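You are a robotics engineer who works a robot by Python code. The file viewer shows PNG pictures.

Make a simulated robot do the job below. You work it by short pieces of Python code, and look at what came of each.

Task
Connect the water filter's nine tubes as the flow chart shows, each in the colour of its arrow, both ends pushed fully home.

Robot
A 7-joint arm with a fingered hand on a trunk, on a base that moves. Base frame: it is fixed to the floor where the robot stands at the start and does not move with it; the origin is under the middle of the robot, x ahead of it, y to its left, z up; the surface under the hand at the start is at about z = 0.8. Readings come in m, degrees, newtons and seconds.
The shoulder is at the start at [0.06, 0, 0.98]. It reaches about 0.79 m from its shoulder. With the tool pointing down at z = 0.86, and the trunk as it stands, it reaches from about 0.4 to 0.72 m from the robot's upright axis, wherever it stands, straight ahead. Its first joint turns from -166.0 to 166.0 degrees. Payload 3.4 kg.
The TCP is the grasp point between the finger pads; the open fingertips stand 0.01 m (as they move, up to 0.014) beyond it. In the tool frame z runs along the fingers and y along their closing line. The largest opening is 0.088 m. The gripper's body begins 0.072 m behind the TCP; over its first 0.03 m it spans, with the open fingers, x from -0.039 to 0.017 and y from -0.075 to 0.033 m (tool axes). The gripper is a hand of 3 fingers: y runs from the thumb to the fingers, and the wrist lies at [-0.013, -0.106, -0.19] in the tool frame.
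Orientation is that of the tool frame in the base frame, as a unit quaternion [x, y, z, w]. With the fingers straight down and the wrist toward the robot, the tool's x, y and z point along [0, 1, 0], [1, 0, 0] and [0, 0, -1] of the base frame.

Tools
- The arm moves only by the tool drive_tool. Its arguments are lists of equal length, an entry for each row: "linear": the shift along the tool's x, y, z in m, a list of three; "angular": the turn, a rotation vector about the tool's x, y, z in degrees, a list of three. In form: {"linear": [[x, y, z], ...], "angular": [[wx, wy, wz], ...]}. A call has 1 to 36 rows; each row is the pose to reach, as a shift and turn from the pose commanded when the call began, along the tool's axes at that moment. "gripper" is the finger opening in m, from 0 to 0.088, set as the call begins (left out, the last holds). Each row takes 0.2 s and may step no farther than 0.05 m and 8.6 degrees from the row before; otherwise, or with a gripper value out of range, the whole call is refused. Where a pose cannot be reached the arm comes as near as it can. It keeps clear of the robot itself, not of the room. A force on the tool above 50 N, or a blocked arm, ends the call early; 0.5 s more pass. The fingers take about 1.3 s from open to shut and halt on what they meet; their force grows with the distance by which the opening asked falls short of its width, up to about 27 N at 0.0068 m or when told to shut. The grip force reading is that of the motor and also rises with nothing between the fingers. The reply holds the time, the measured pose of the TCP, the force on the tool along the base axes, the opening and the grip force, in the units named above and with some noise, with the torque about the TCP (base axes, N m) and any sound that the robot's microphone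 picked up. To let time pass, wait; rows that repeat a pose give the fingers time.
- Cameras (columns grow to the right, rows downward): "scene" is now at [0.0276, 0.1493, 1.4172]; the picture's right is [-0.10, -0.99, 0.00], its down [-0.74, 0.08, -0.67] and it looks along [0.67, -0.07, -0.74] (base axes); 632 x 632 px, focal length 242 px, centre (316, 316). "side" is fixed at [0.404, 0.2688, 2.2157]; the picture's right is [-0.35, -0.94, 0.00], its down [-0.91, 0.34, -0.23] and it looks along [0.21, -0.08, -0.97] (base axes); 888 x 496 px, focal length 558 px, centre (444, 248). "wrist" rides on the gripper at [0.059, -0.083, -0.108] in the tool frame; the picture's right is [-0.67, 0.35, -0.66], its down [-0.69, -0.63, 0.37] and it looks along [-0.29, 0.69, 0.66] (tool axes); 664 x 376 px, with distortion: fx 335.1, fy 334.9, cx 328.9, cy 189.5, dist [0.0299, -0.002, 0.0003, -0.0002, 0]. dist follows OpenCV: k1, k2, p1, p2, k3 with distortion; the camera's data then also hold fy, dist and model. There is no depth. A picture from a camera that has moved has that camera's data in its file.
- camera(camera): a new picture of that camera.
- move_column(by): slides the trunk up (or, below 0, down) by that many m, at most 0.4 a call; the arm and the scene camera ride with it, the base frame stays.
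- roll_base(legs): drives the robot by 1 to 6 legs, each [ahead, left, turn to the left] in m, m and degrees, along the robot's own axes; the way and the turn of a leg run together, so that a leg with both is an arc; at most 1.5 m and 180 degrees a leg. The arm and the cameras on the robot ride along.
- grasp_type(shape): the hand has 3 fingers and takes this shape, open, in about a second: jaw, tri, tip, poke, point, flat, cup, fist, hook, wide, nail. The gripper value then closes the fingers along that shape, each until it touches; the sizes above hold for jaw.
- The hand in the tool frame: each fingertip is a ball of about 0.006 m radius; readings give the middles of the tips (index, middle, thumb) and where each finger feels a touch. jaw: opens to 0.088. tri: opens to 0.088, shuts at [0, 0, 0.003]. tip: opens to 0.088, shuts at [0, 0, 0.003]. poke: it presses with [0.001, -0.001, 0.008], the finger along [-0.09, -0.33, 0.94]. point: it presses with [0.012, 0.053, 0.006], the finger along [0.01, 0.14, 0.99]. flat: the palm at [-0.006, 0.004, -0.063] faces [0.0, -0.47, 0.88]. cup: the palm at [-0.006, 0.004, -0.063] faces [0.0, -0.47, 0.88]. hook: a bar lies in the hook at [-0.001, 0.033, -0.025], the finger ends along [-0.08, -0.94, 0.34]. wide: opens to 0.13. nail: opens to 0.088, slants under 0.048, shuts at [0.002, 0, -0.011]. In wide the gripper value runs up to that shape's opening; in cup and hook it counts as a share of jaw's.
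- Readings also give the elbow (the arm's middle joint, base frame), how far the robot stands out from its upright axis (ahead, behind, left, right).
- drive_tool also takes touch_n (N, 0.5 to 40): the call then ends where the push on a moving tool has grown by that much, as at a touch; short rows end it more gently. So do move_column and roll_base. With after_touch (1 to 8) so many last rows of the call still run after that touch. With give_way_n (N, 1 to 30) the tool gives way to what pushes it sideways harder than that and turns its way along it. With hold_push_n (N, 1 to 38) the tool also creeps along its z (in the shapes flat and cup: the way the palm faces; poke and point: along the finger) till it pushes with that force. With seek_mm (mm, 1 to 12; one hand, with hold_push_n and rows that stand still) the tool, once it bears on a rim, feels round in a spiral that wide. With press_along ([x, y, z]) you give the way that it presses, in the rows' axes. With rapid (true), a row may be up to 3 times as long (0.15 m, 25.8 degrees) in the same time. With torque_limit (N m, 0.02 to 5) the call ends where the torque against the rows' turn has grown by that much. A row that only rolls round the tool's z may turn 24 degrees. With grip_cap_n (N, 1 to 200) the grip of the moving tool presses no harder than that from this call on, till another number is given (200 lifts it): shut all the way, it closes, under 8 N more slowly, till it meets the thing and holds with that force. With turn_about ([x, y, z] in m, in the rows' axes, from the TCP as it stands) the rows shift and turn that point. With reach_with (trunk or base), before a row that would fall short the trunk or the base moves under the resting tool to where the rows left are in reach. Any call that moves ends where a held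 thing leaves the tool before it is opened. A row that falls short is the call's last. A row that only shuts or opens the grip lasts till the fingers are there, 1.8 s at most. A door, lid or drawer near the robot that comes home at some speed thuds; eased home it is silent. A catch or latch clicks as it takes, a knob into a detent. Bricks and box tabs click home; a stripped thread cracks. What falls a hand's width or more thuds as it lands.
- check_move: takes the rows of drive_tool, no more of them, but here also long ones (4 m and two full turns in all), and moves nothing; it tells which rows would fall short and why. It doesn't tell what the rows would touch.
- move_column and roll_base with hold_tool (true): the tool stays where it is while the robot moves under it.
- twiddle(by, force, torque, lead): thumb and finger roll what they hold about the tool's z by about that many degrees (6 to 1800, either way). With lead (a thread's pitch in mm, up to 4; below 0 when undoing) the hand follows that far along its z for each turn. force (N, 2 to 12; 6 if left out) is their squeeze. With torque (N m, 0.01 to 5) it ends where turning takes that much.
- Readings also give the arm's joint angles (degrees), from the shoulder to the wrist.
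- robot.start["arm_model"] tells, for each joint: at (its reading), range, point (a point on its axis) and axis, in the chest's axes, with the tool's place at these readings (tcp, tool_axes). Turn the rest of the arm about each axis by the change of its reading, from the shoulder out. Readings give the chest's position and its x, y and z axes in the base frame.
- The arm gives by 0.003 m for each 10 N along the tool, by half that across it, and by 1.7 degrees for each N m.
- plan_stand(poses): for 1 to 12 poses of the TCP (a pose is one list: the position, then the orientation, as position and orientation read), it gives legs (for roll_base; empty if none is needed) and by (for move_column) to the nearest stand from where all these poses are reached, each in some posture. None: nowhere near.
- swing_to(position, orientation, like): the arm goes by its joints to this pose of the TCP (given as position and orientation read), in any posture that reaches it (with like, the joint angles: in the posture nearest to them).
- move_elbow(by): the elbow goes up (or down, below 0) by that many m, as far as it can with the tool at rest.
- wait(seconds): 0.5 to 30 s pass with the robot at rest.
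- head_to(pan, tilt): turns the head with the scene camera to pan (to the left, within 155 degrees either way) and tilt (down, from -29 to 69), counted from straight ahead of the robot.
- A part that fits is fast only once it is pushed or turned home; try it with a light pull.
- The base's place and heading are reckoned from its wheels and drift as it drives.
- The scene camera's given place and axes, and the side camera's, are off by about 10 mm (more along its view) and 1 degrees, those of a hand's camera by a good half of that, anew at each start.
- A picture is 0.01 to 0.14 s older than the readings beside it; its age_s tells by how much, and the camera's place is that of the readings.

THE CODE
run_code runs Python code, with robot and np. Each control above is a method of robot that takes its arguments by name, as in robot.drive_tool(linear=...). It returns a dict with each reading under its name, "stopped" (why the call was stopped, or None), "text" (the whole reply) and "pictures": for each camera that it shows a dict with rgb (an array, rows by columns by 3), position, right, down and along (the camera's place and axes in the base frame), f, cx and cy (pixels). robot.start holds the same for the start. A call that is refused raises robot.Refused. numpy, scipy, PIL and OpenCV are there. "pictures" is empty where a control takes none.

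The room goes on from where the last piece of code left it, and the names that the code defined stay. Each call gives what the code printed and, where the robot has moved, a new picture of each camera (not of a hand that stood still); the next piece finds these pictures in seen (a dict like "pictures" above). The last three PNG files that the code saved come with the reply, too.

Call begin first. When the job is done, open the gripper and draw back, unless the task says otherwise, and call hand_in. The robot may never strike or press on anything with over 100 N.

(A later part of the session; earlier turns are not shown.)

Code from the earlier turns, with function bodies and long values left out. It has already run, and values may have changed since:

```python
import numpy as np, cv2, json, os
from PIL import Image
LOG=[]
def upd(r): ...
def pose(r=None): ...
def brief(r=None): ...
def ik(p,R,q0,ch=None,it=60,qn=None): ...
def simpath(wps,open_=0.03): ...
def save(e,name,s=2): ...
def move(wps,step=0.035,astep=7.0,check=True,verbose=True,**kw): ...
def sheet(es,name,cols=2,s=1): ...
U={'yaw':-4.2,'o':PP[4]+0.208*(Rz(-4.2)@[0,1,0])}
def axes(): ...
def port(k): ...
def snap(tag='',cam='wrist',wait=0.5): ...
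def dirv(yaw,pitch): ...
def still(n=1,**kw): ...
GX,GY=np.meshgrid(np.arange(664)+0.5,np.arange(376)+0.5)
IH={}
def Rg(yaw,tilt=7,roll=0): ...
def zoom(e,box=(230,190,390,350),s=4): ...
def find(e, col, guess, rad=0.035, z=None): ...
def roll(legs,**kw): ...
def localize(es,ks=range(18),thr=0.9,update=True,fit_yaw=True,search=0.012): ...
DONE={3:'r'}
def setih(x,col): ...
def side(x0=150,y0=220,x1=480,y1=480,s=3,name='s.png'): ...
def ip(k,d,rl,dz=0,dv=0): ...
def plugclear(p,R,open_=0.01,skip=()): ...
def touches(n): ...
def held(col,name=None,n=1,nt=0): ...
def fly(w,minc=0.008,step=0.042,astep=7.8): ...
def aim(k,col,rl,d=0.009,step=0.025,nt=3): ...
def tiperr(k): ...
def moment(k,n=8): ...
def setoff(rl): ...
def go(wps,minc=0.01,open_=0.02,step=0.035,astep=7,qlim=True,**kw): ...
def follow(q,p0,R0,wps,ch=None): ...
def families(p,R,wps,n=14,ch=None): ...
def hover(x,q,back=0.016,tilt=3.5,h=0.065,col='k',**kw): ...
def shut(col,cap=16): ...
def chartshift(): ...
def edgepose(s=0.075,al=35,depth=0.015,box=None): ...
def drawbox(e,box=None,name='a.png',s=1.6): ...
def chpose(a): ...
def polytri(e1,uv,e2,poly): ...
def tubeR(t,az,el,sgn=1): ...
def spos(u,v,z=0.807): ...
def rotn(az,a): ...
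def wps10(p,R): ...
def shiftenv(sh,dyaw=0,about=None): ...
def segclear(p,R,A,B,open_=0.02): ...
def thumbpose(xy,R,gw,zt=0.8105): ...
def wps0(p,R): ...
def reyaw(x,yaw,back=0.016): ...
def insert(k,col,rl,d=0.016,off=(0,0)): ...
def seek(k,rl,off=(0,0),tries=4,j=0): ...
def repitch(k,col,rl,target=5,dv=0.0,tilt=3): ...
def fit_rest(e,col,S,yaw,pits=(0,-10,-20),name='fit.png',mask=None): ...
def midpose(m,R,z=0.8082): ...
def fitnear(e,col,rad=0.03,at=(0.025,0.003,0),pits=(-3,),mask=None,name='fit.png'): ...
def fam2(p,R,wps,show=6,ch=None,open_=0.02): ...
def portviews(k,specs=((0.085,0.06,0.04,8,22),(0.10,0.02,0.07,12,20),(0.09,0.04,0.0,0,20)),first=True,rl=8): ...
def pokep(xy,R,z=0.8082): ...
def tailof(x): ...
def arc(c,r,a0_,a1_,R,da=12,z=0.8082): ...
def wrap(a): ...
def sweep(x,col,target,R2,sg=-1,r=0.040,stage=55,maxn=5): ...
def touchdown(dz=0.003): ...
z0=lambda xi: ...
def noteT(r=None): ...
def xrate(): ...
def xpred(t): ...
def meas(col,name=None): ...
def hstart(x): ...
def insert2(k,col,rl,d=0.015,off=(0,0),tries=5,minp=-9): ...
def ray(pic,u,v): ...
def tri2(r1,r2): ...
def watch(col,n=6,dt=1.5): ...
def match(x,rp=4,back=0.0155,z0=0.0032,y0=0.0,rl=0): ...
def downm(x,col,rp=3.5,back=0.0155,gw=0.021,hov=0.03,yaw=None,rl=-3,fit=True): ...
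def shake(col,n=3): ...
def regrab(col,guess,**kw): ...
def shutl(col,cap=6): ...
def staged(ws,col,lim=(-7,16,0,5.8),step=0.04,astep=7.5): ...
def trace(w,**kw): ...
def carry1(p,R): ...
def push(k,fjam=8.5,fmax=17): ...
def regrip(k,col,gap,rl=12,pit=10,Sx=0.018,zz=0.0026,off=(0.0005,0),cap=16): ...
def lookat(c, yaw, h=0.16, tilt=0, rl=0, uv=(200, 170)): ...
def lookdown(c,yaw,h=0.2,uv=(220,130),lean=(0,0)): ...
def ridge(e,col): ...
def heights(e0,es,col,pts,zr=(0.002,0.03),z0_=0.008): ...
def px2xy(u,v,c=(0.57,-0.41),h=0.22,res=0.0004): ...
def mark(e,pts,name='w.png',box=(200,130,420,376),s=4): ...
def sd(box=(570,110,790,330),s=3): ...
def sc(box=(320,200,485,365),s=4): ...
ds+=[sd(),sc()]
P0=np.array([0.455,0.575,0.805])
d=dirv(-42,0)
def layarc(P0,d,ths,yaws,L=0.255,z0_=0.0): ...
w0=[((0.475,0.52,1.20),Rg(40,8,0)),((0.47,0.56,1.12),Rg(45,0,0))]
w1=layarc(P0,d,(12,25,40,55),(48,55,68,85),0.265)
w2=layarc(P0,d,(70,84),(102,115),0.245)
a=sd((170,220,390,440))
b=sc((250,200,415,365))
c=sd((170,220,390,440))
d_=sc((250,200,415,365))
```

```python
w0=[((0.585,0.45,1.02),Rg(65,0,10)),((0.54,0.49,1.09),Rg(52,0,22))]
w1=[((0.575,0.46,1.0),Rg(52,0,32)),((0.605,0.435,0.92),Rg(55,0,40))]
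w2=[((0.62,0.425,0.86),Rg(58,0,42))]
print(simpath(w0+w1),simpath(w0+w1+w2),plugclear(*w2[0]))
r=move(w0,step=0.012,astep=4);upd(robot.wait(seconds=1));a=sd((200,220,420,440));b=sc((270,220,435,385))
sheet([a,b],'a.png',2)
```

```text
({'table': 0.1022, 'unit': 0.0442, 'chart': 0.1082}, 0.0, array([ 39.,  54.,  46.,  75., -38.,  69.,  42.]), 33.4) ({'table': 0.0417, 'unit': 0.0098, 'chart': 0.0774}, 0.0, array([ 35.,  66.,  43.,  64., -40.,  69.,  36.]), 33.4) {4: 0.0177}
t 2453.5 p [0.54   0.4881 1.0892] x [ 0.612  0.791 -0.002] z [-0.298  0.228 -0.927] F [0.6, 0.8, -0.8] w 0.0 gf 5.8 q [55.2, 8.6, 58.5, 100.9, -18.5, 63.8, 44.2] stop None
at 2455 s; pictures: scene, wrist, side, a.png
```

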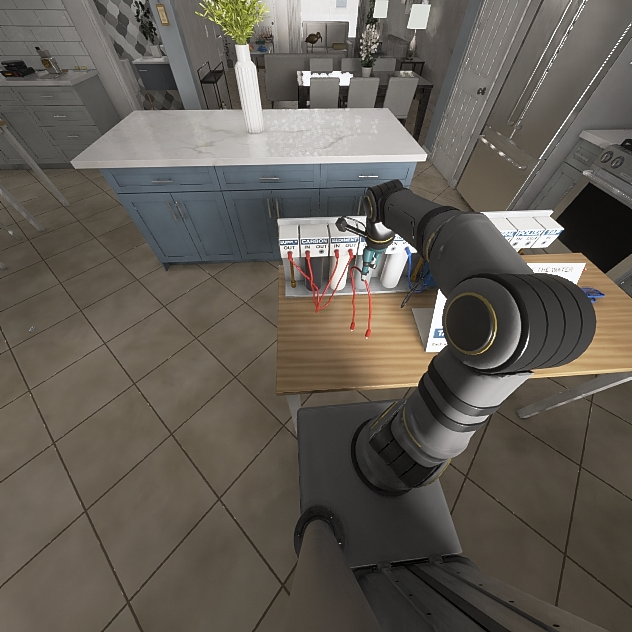

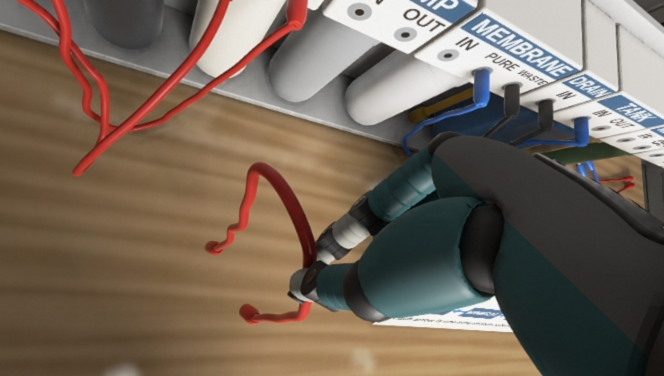

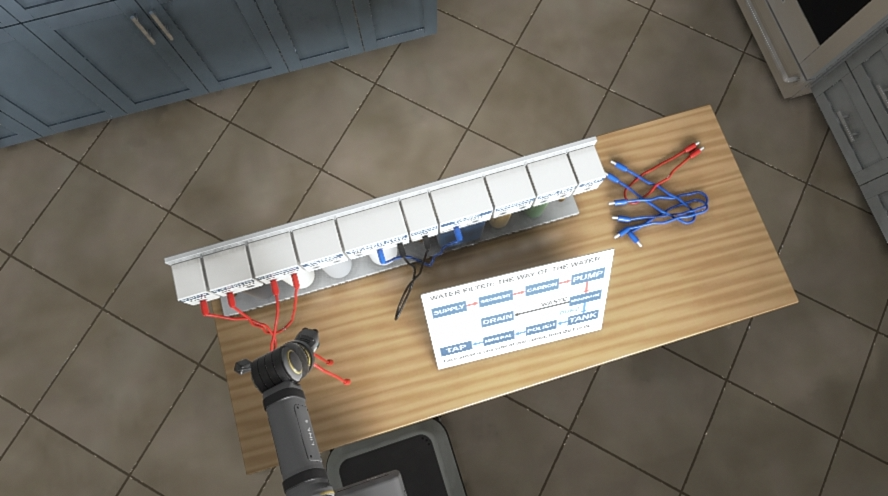

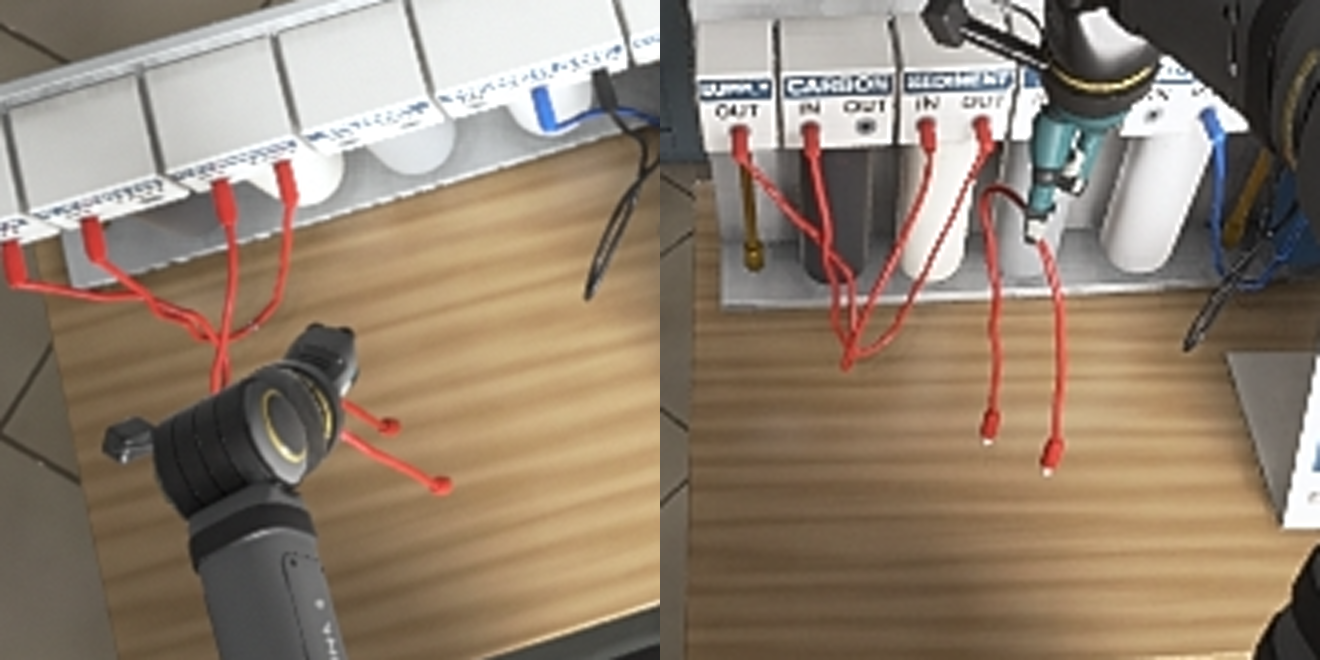

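```python
w0=[((0.50,0.58,1.10),Rg(52,14,22))]
w1=[((0.525,0.56,1.05),Rg(52,16,28)),((0.565,0.515,0.99),Rg(52,18,36)),((0.605,0.47,0.91),Rg(52,18,42))]
w2=[((0.62,0.445,0.86),Rg(52,18,42))]
print(simpath(w0+w1),simpath(w0+w1+w2),plugclear(*w2[0]))
r=move(w0,step=0.012,astep=4);upd(robot.wait(seconds=1));a=sd((200,220,420,440));b=sc((270,220,435,385))
r=move(w1,step=0.01,astep=4);c=sd((200,220,420,440));d_=sc((270,220,435,385));sheet([a,b,c,d_],'a.png',2)
```

```text
({'table': 0.0898, 'unit': 0.0674, 'chart': 0.0866}, 0.0001, array([ 45.,  49.,  44.,  88., -22.,  52.,  48.]), 29.9) ({'table': 0.0398, 'unit': 0.051, 'chart': 0.0537}, 0.0001, array([ 43.,  59.,  41.,  80., -25.,  51.,  44.]), 29.9) {}
t 2457.1 p [0.5018 0.5808 1.1003] x [0.673 0.705 0.226] z [-0.137  0.419 -0.898] F [-0.9, 0.2, -0.7] w 0.0 gf 5.6 q [54.0, -19.1, 53.7, 116.2, 18.2, 56.9, 36.2] stop None
t 2465.0 p [0.605  0.4711 0.9107] x [0.744 0.627 0.231] z [-0.313  0.632 -0.709] F [0.9, 0.3, 0.3] w 0.0 gf 6.1 q [43.8, 48.4, 42.6, 87.9, -20.4, 51.7, 46.4] stop None
at 2465 s; pictures: scene, wrist, side, a.png
```

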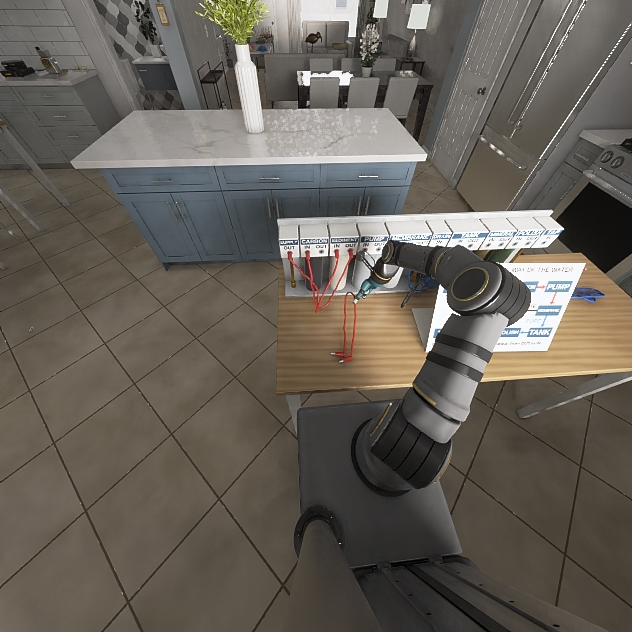

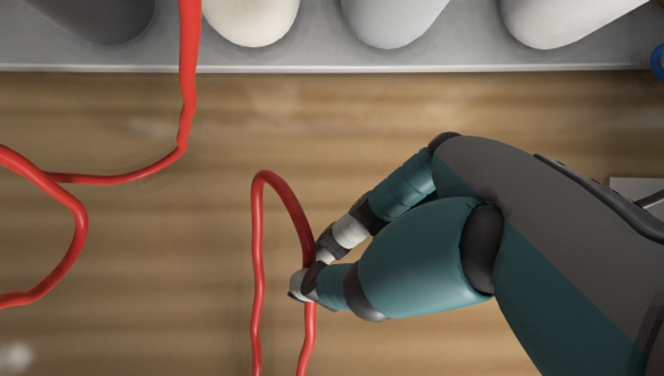

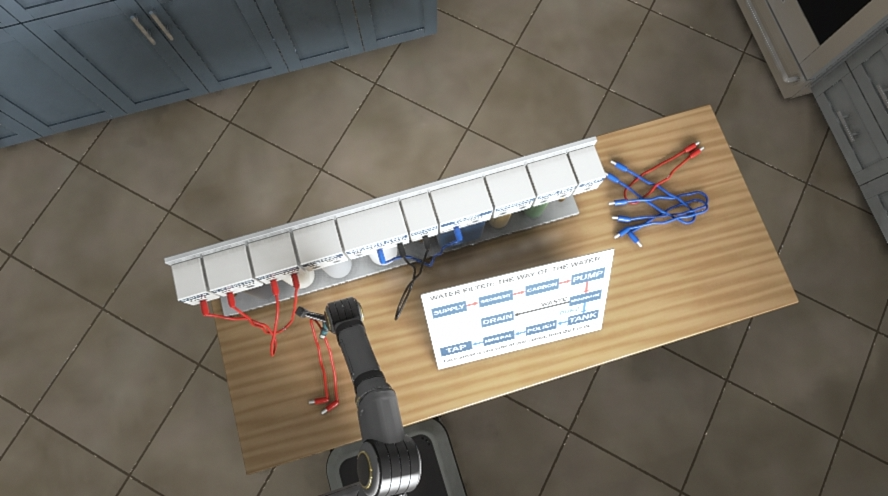

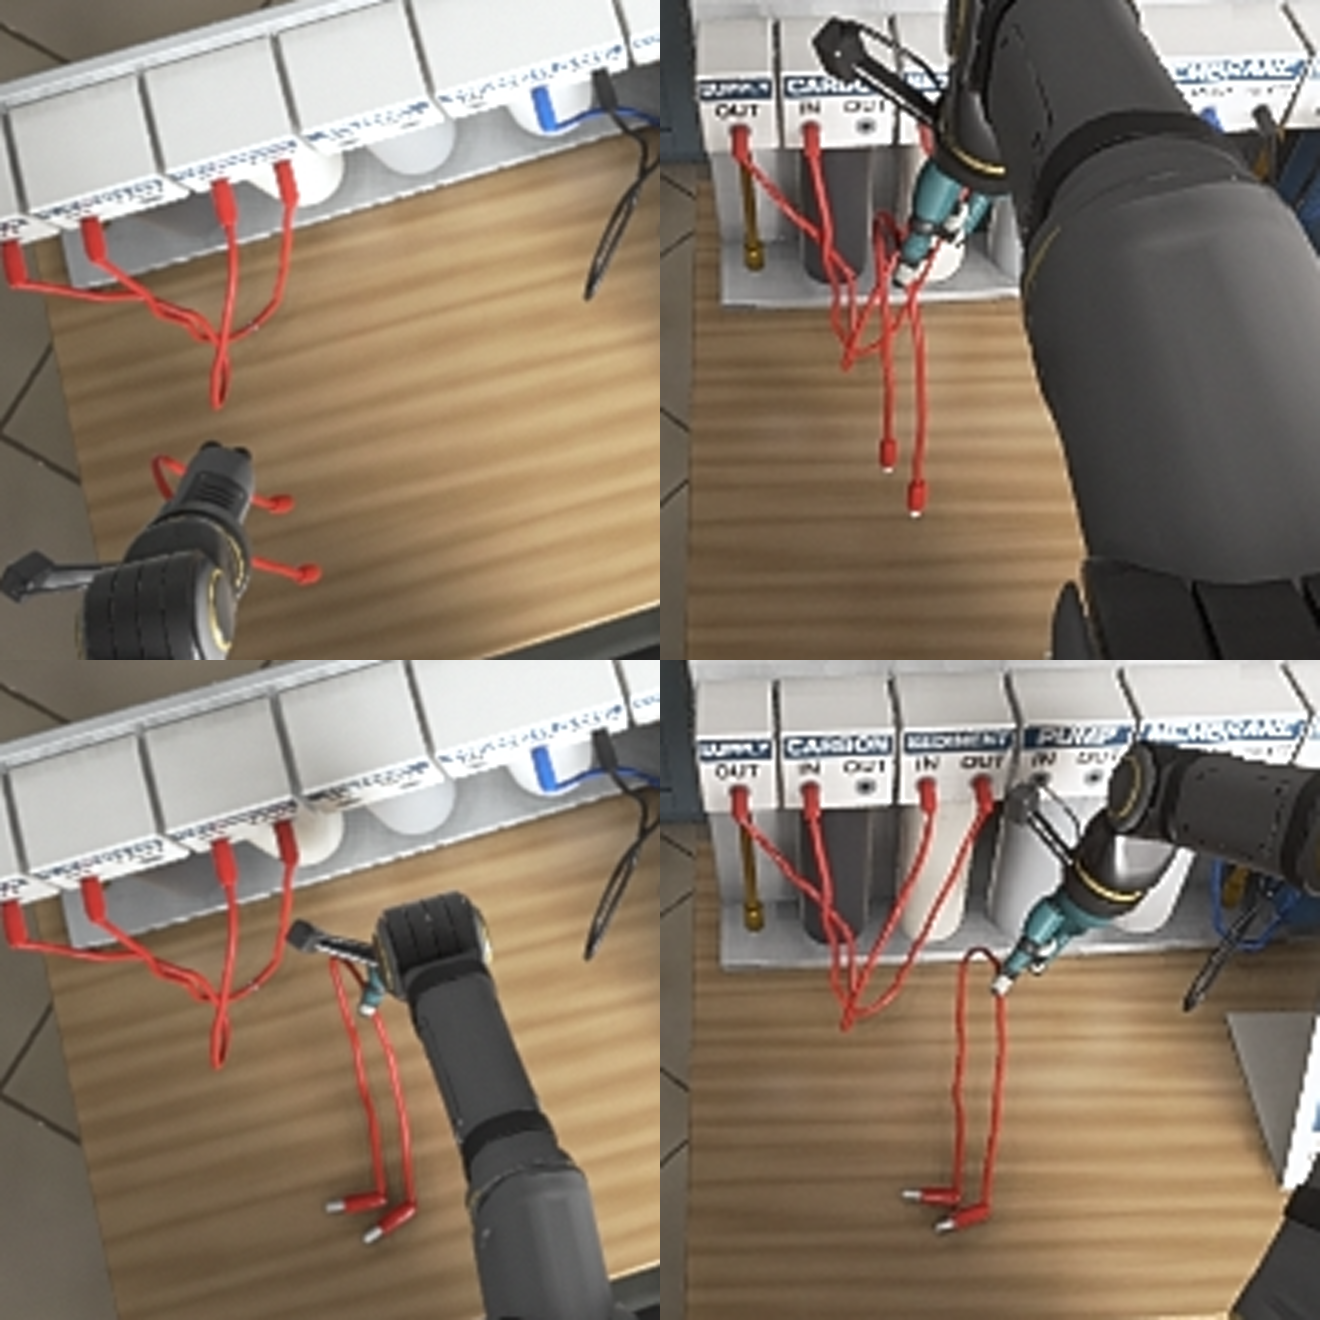

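```python
w=[((0.622,0.44,0.87),Rg(40,16,36)),((0.64,0.415,0.838),Rg(28,14,28))]
print(simpath(w),plugclear(*w[-1]))
r=move(w,step=0.008,astep=3);a=sd((200,220,420,440));b=sc((270,220,435,385));e=snap();save(e,'w.png',1.5);sheet([a,b],'a.png',2)
```

```text
({'table': 0.0216, 'unit': 0.0439, 'chart': 0.073}, 0.0, array([ 30.,  50.,  23.,  90., -31.,  31.,  74.]), 57.3) {}
t 2468.0 p [0.6408 0.4144 0.8369] x [0.91  0.358 0.208] z [-0.004  0.51  -0.86 ] F [0.3, -0.6, -0.4] w 0.0 gf 6.0 q [30.5, 50.3, 22.8, 89.1, -31.5, 31.5, 75.0] stop None
at 2470 s; pictures: scene, wrist, side, w.png, a.png
```

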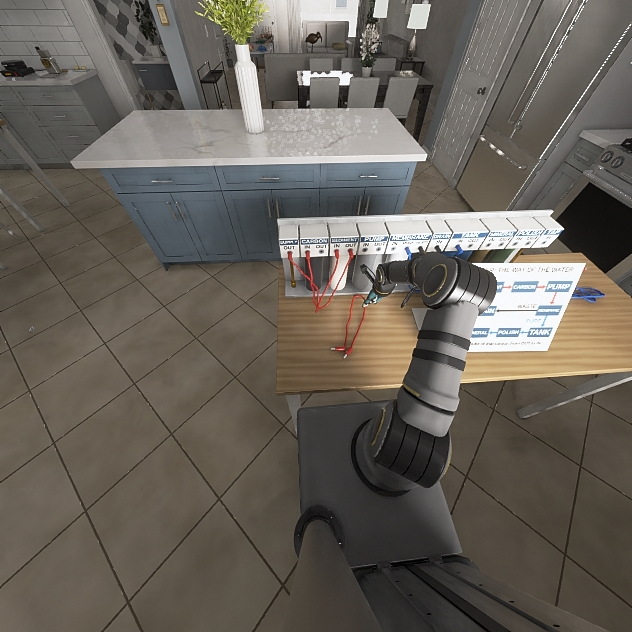

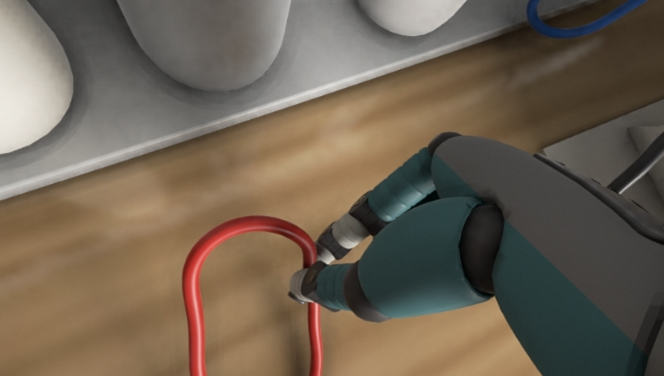

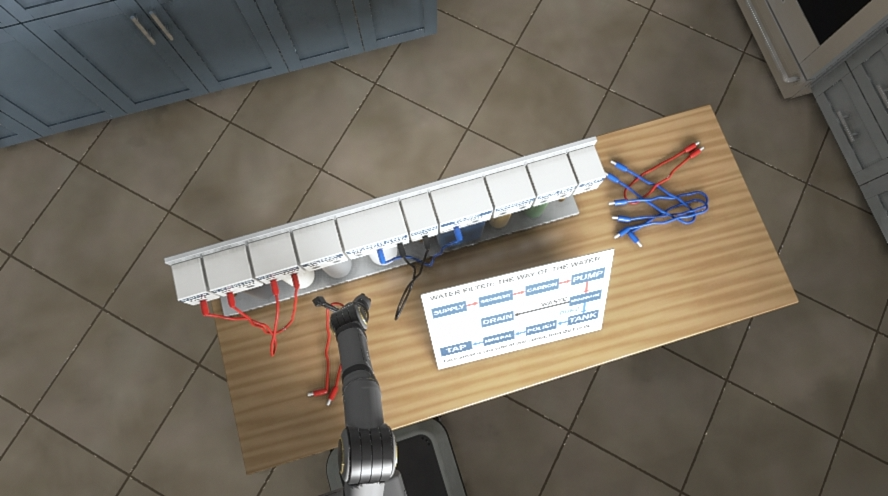

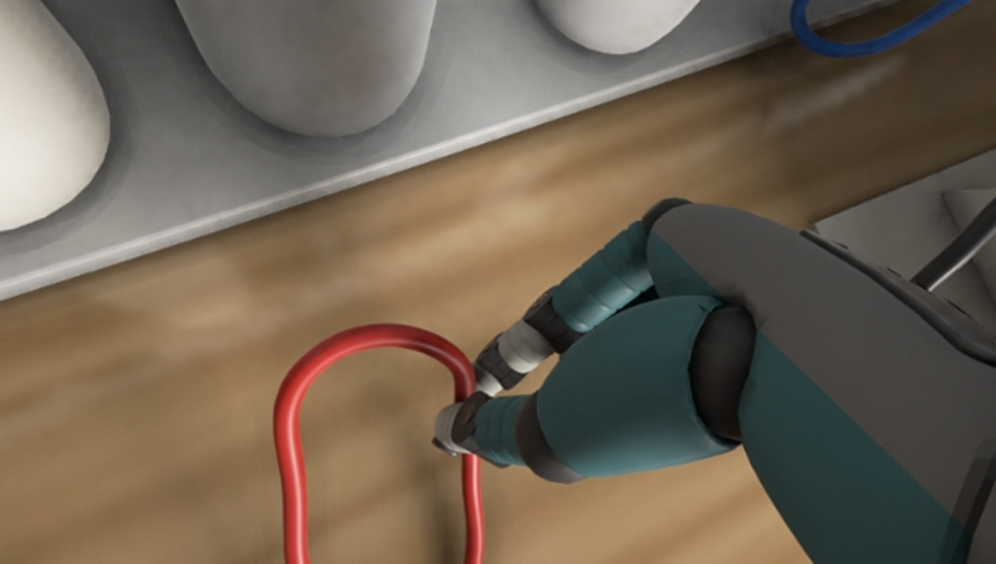

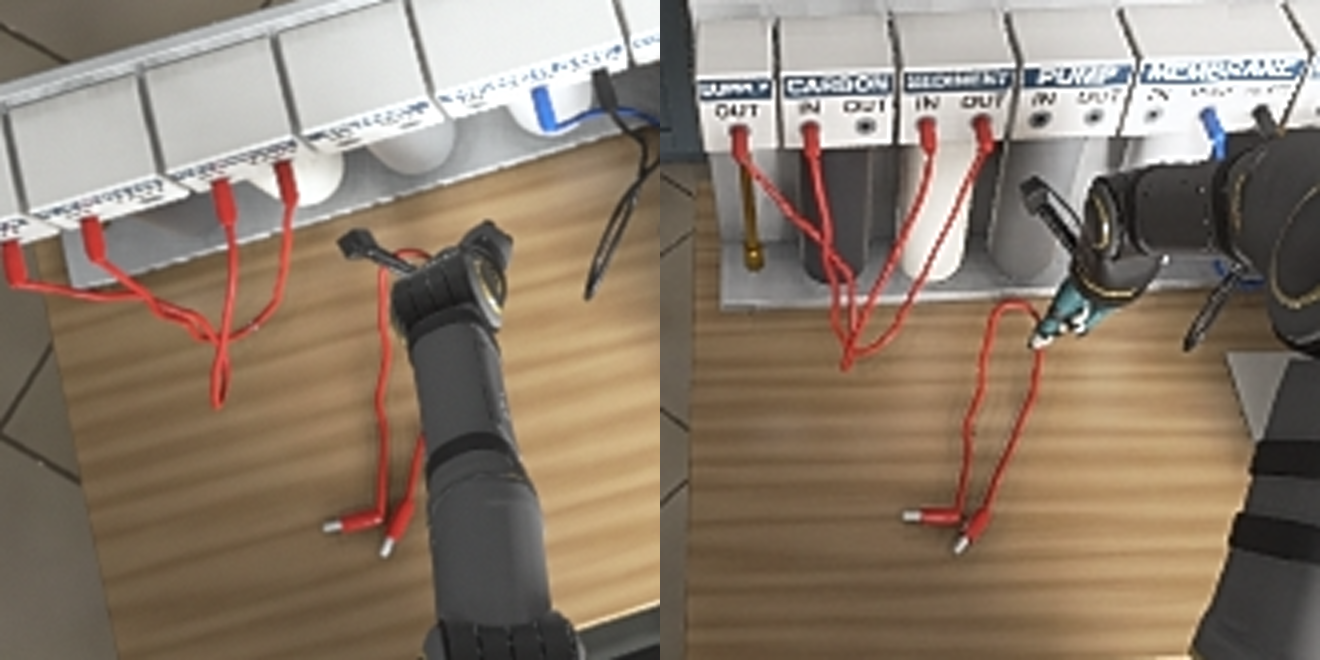

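```python
move([((0.648,0.41,0.821),Rg(28,12,22))],step=0.006,astep=3,touch_n=3)
still(4,gripper=0.022);p,R=pose();move([(p+[0,0,0.012],R),((0.63,0.41,0.88),Rg(28,10,10))],step=0.012,verbose=False)
upd(robot.grasp_type(shape='jaw'));still(3,gripper=0.022)
go([((0.60,0.41,1.0),Rg(20,15,5))],qlim=False)
def reloc(k,specs=((0.085,0.07,0.03,8,22),(0.08,0.05,0,5,20),(0.085,0.07,0.08,4,20))):
    N,V,Z=axes();o0=port(k).copy()
    go((port(k)-N*0.105+Z*0.08+V*0.03,Rg(U['yaw']+8,22,8)),minc=0.015,qlim=False);e=snap('p',wait=0.7)
    localize([e],ks=[j for j in range(18) if j not in DONE],thr=0.78,fit_yaw=False,search=0.02)
    portviews(k,specs=specs);shiftenv(port(k)-o0);print(port(k)-o0,port(k),U['yaw'])
reloc(6);side(200,220,440,440,4,'d.png')
```

```text
t 2471.9 p [0.6457 0.4071 0.82  ] x [0.904 0.384 0.188] z [ 0.01   0.422 -0.906] F [0.3, 1.0, 0.0] w 0.0 gf 6.1 q [23.5, 50.9, 15.8, 89.1, -36.3, 27.8, 81.3] stop None
ports seen [5, 6, 7, 12]
shift mm/deg [  0.27 -16.33  -0.25  -0.01] sd [0.21 0.26 0.43 0.02] rms px 0.32
ports seen [5, 6, 7]
shift mm/deg [ 0.46  0.78  0.5  -0.  ] sd [0.24 0.26 0.56 0.02] rms px 0.09
[5, 6, 7]
[5, 6, 7]
[5, 6, 7]
reloc 3 views shift [-0.59  0.01  0.06 -0.06] sd [0.45 0.42 0.37 0.09] px 0.06 last dv [0.5 0.3 0. ]
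[ 0.0001 -0.0155 -0.    ] [0.7248 0.3815 1.0217] -3.3793006334897995
at 2488 s; pictures: scene, wrist, side, a.png, d.png
```

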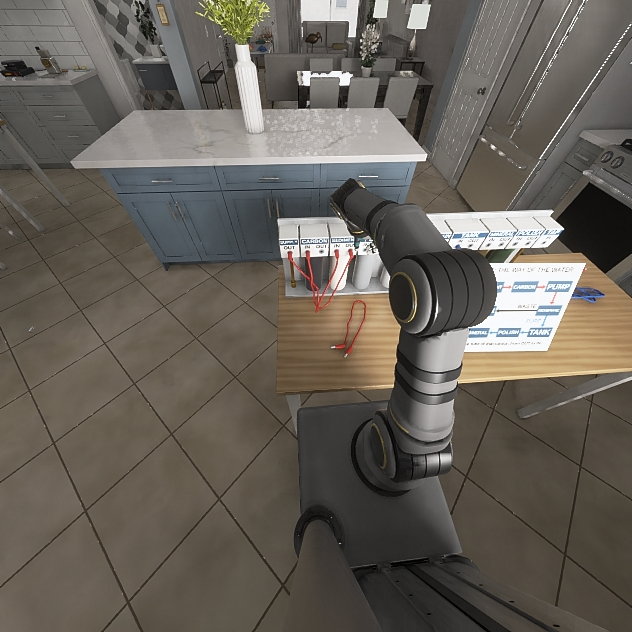

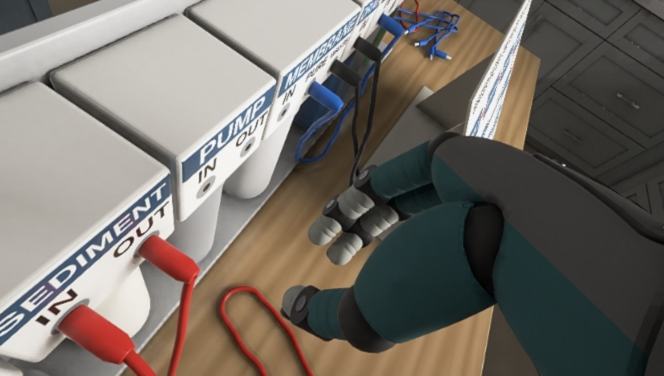

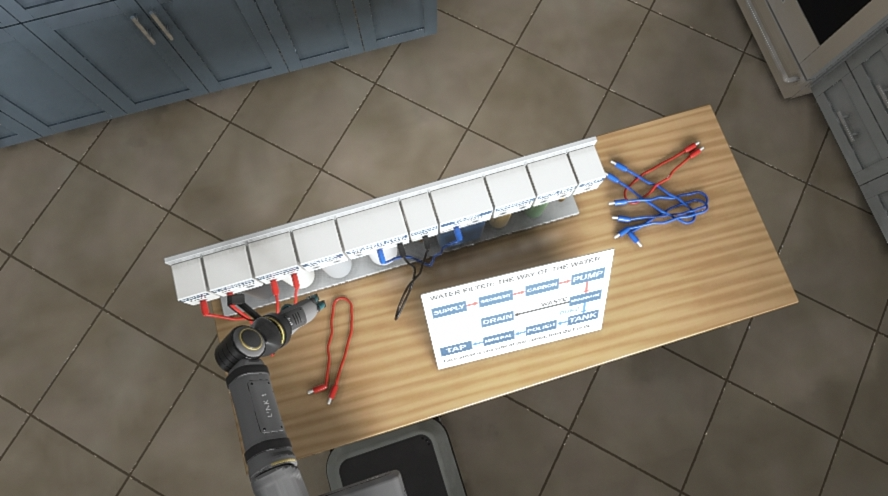

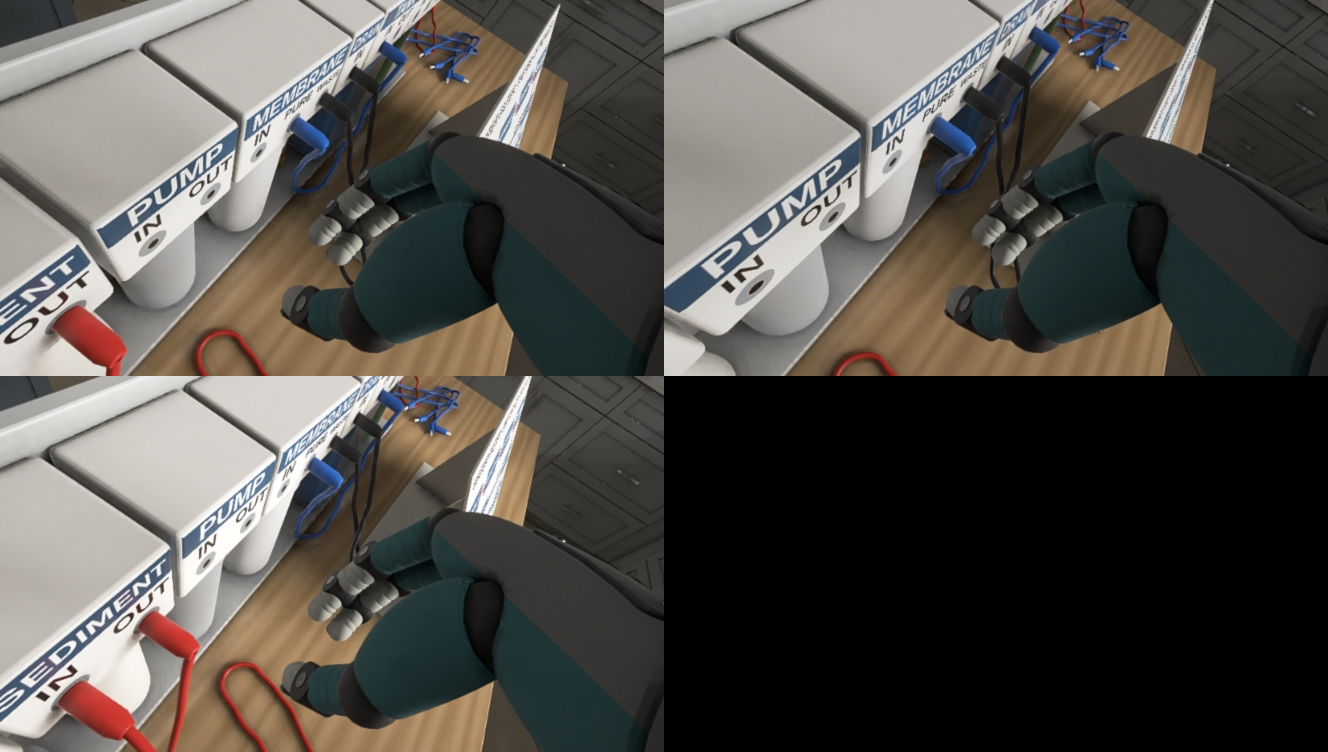

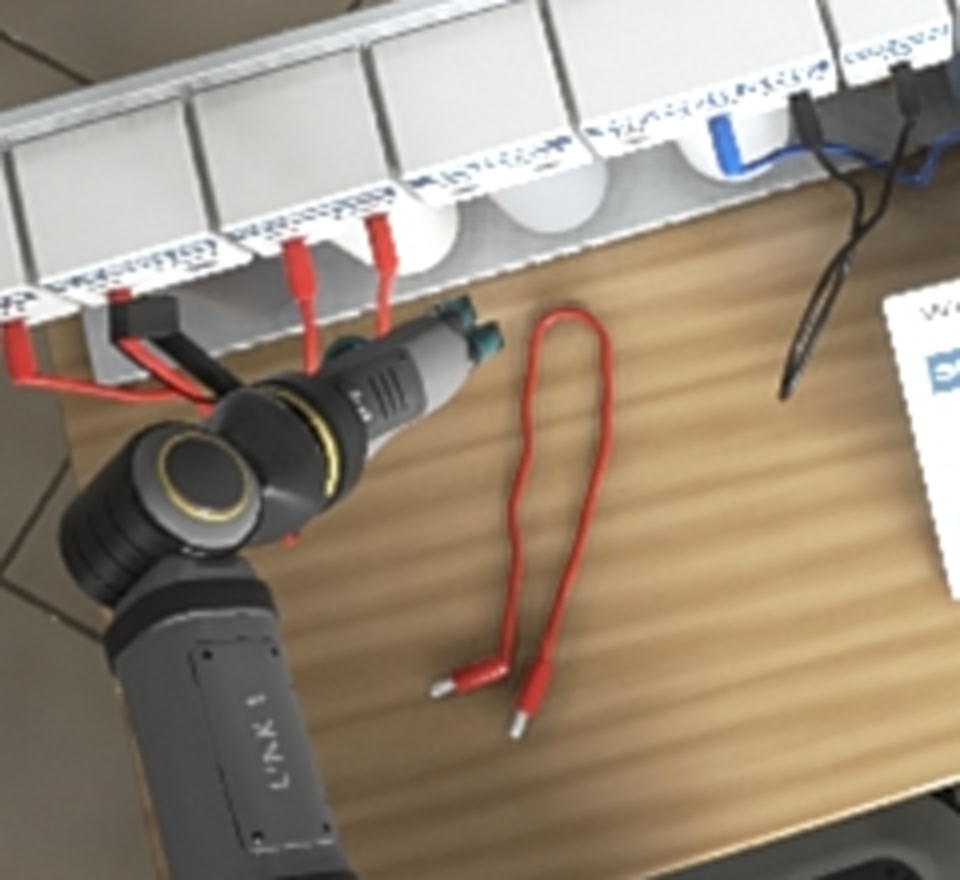

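```python
def nominal(col,rl=12): IH.clear();setih(np.array([0.017,-0.001,0.0048,-1,5]),col);setoff(rl)
def mid7(): return [((0.50,0.50,0.86),Rg(78,4,0)),((0.55,0.455,0.96),Rg(48,4,0)),((0.605,0.385,1.035),Rg(16,4,6)),ip(7,0.045,12,0.008,0.004)]
nominal('r');m=mid7()
print(simpath([m[3]]),plugclear(*ip(7,-0.015,12)))
trace([m[3],m[2],m[1],m[0],((0.475,0.49,0.86),Rg(90,4,0))],gripper=0.021)
e=snap();save(e,'w.png',1.5);b=find(e,'r',(0.465,0.525),rad=0.022);print(b);x=fit_rest(e,'r',b[1:3],b[3],pits=(-3,),mask=GX<352)
```

```text
({'table': 0.2247, 'unit': 0.0655, 'chart': 0.0583}, 0.0, array([ 12.,  35.,   2.,  71., -27.,  68.,  92.]), 46.7) {8: 0.0116}
[0.645 0.338 1.035] [13.6, 34.5, 4.0, 71.7, -28.7, 68.3, 93.1] [-0.572, 0.018] t 2489.1
[0.605 0.385 1.035] [11.0, 18.9, 5.9, 96.1, -35.9, 54.0, 86.2] [-0.572, 0.018] t 2490.5
[0.55  0.455 0.96 ] [4.7, 7.6, 5.4, 129.4, -63.2, 23.9, 96.5] [-0.572, 0.018] t 2492.1
[0.5  0.5  0.86] [26.6, 20.3, 24.5, 143.5, -160.2, 20.9, 163.9] [-0.572, 0.018] t 2493.7
[0.475 0.49  0.86 ] [67.0, 29.7, 53.6, 146.8, -165.0, 19.6, 139.0] [-0.572, 0.018] t 2494.6
(1.8486559391021729, np.float64(0.4625), np.float64(0.521), 138)
  [  0.4617   0.5216   0.8081 139.952    2.8596] -> [  0.4622   0.5215   0.8068 138.9081  -0.0825] res 0.17 w 0.85 c 14.9 low -0.0
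in hand S [ 30.8 -13.8  53.9] yaw -49.2 pitch 2.6
at 2495 s; pictures: scene, wrist, side, w.png, fit.png
```

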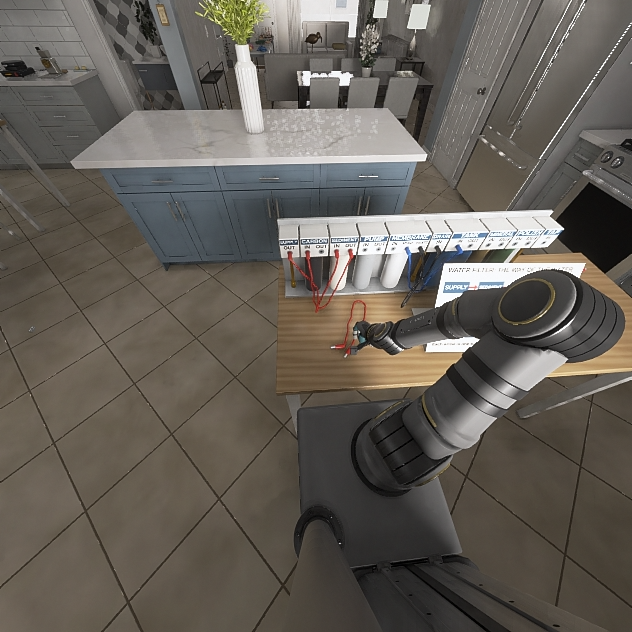

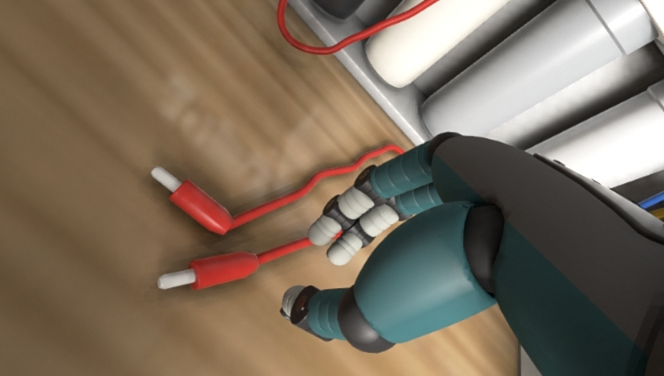

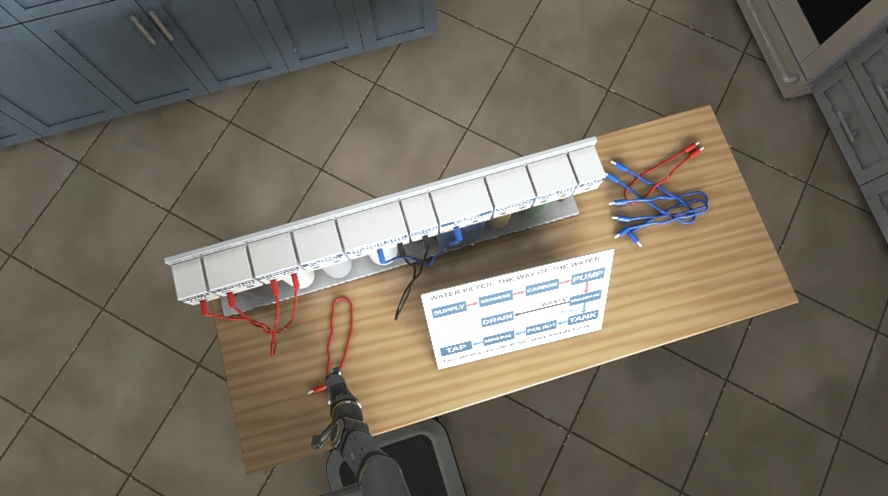

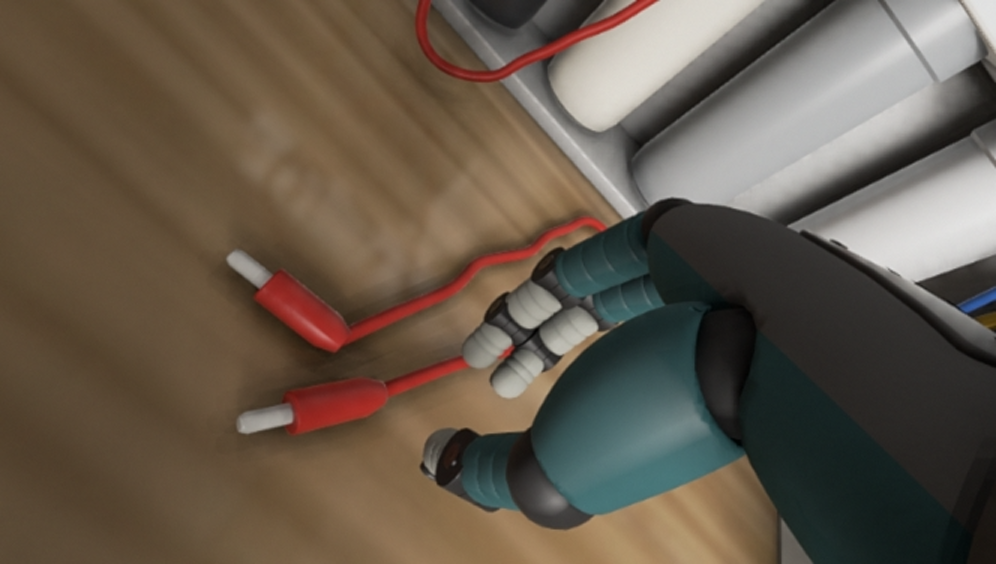

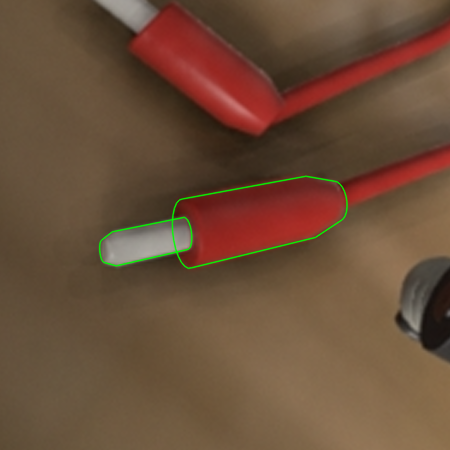

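```python
XR=x.copy();b=find(e,'r',(0.495,0.55),rad=0.012);print(b);XL=fit_rest(e,'r',b[1:3],b[3],pits=(-3,),mask=GX<352)
def mid7(): return [((0.515,0.515,0.86),Rg(74,4,0)),((0.555,0.46,0.96),Rg(46,4,0)),((0.605,0.385,1.035),Rg(16,4,6)),ip(7,0.045,12,0.008,0.004)]
m=mid7();move([m[0],m[1],((0.60,0.40,1.07),Rg(16,10,6))],verbose=False)
roll([[-0.04,0,0]]);o0=port(6).copy();portviews(6,specs=((0.085,0.07,0.03,8,22),(0.08,0.05,-0.02,5,20),(0.085,0.07,0.07,4,20)));shiftenv(port(6)-o0);print(port(6)-o0)
nominal('r');m=mid7()
trace([m[3],m[2],m[1],m[0],((0.495,0.515,0.855),Rg(85,4,0))],gripper=0.021)
e=snap();save(e,'w.png',1.5);XL=fit_rest(e,'r',XL[:2],XL[3],pits=(-3,),mask=GX<352);XR=fit_rest(e,'r',XR[:2],XR[3],pits=(-3,),mask=GX<352,name=None)
```

```text
(1.8345627784729004, np.float64(0.4935), np.float64(0.555), 90)
  [ 0.4925  0.5548  0.8083 88.3725 -1.6269] -> [ 0.4935  0.5549  0.8069 89.54   -0.6106] res 0.17 w 0.89 c 13.1 low 0.1
in hand S [64.3 17.3 56.1] yaw 0.2 pitch 4.6
roll stop: None None
chest [0.049  0.5213 1.0999] hdg -2.35
ports seen [5, 6, 7]
shift mm/deg [ 0.83 -0.01  0.14 -0.  ] sd [0.21 0.23 0.49 0.02] rms px 0.02
[5, 6, 7]
[5, 6, 7]
[5, 6, 7]
reloc 3 views shift [-0.27 -0.33 -0.03  0.03] sd [0.39 0.43 0.36 0.09] px 0.05 last dv [ 0.1 -0.  -0. ]
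[ 0.0006 -0.0003 -0.0001]
[0.645 0.338 1.035] [27.1, 52.1, 37.5, 49.9, -54.1, 82.7, 97.8] [-0.572, 0.018] t 2508.0
[0.605 0.385 1.035] [36.8, 33.8, 44.2, 84.4, -57.2, 67.0, 94.9] [-0.572, 0.018] t 2509.2
[0.555 0.46  0.96 ] [38.3, 22.3, 44.4, 117.3, -73.8, 37.6, 101.7] [-0.572, 0.018] t 2511.0
[0.515 0.515 0.86 ] [37.6, 33.9, 41.6, 130.7, -126.8, 27.5, 128.6] [-0.572, 0.018] t 2512.6
[0.495 0.515 0.855] [47.6, 34.1, 45.9, 135.4, -143.7, 22.4, 130.4] [-0.572, 0.018] t 2514.3
  [ 0.494   0.5546  0.8079 88.4682 -1.9296] -> [ 0.4946  0.5542  0.8073 87.4207 -5.2065] res 0.37 w 0.95 c 24.4 low 0.5
in hand S [37.6 -2.4 50.7] yaw -2.5 pitch 9.2
  [  0.4629   0.5213   0.8082 139.4891   2.6679] -> [  0.4632   0.5209   0.807  138.9245  -0.9253] res 0.21 w 0.88 c 16.0 low 0.2
in hand S [  1.7 -30.7  48.4] yaw -54.1 pitch 3.1
at 2515 s; pictures: scene, wrist, side, a.png, w.png, fit.png
```

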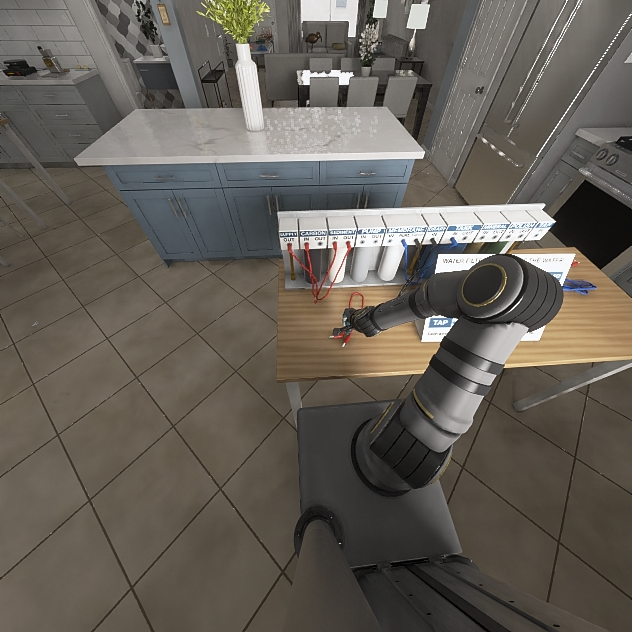

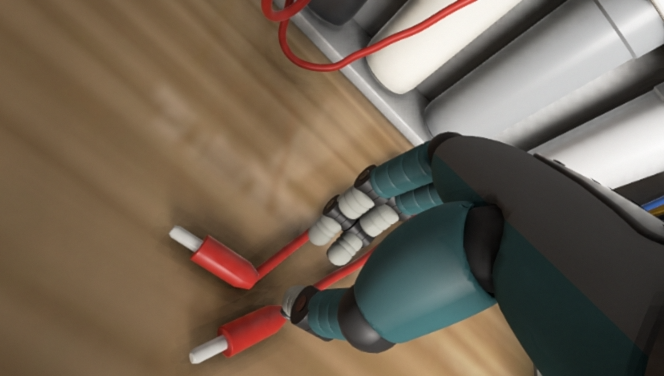

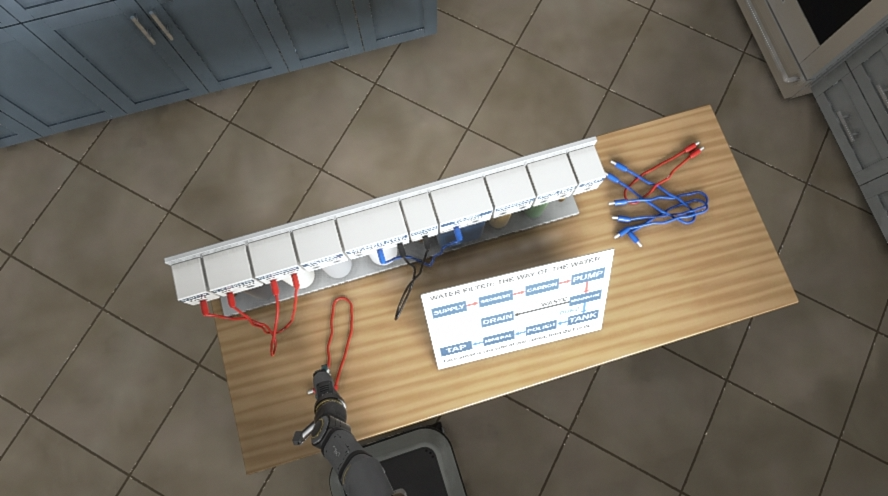

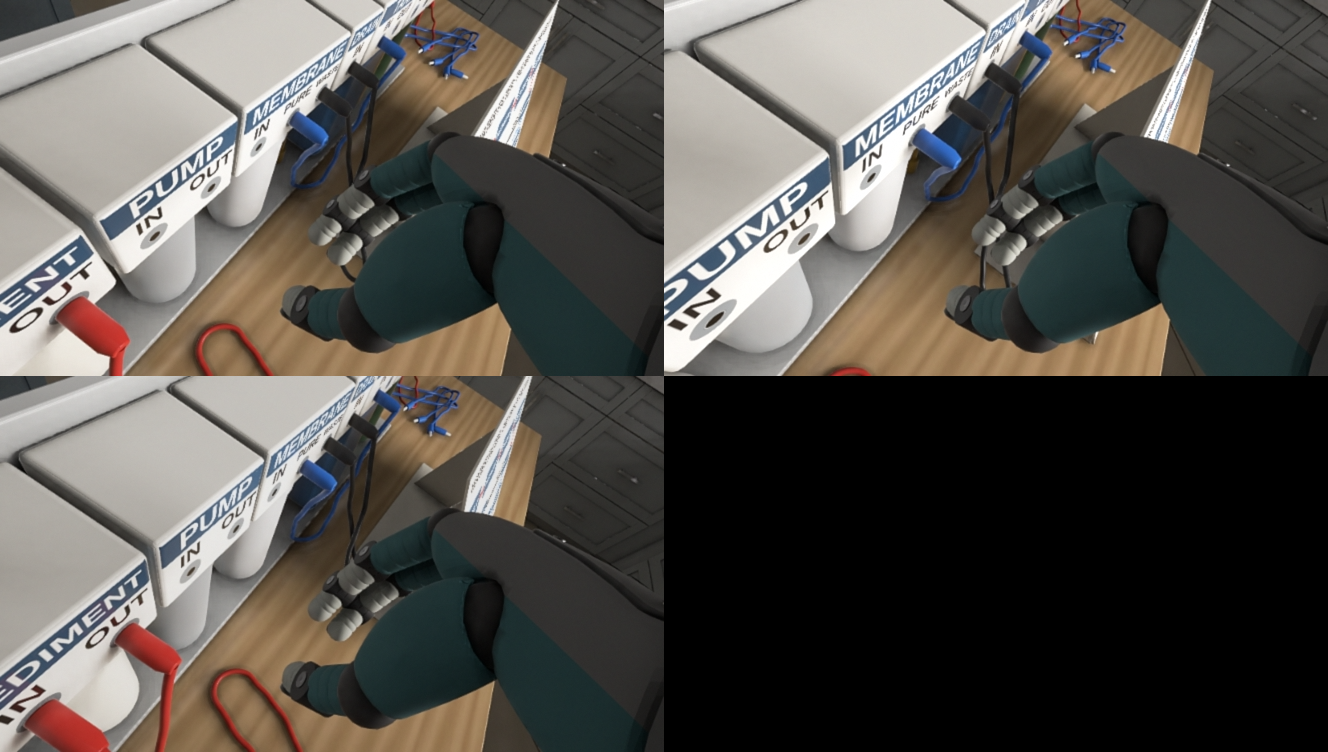

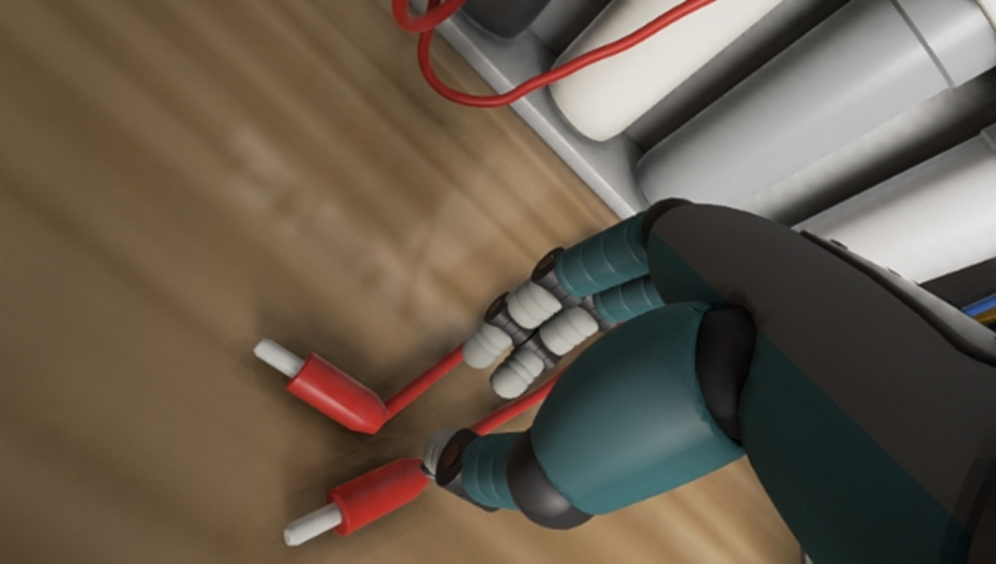

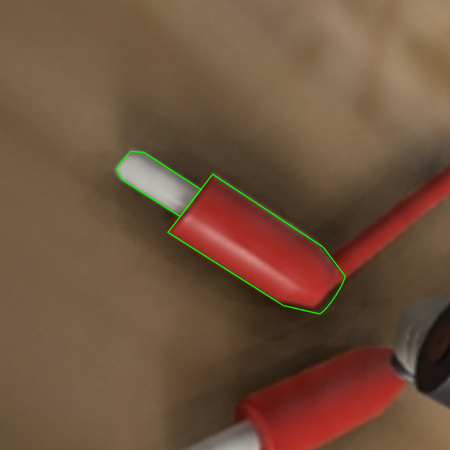

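```python
for k_ in (7,6):
    pq=ip(k_,-0.018,12);print(ik(pq[0],pq[1],[27,52,37,50,-54,82,98]))
XL[3]=89;XL[4]=0
x=downm(XL,'r',rp=4.5,rl=-4);e=LOG[-1];print(e['r'].get('touch'))
```

```text
(array([ 15.8843,  68.3334,  35.8937,  20.    , -58.4967,  88.8228,  88.896 ]), 0.025632929046221425)
(array([ 11.0546,  68.2008,  36.1402,  20.    , -58.9875,  91.2073,  93.1928]), 0.021007119206424153)
down z 0.8126 q [47.6, 50.3, 46.0, 134.7, -157.8, 35.7, 131.6] touch [None, None, [0.001, -0.0209, 0.0097]]
  [ 0.4947  0.5551  0.807  99.0473 10.0871] -> [ 0.4945  0.5549  0.8075 91.671   1.253 ] res 0.50 w 0.85 c 32.0 low 0.1
in hand S [15.6  0.3  5.8] yaw -2.8 pitch 3.3
None
at 2519 s; pictures: scene, wrist, side, fit.png
```

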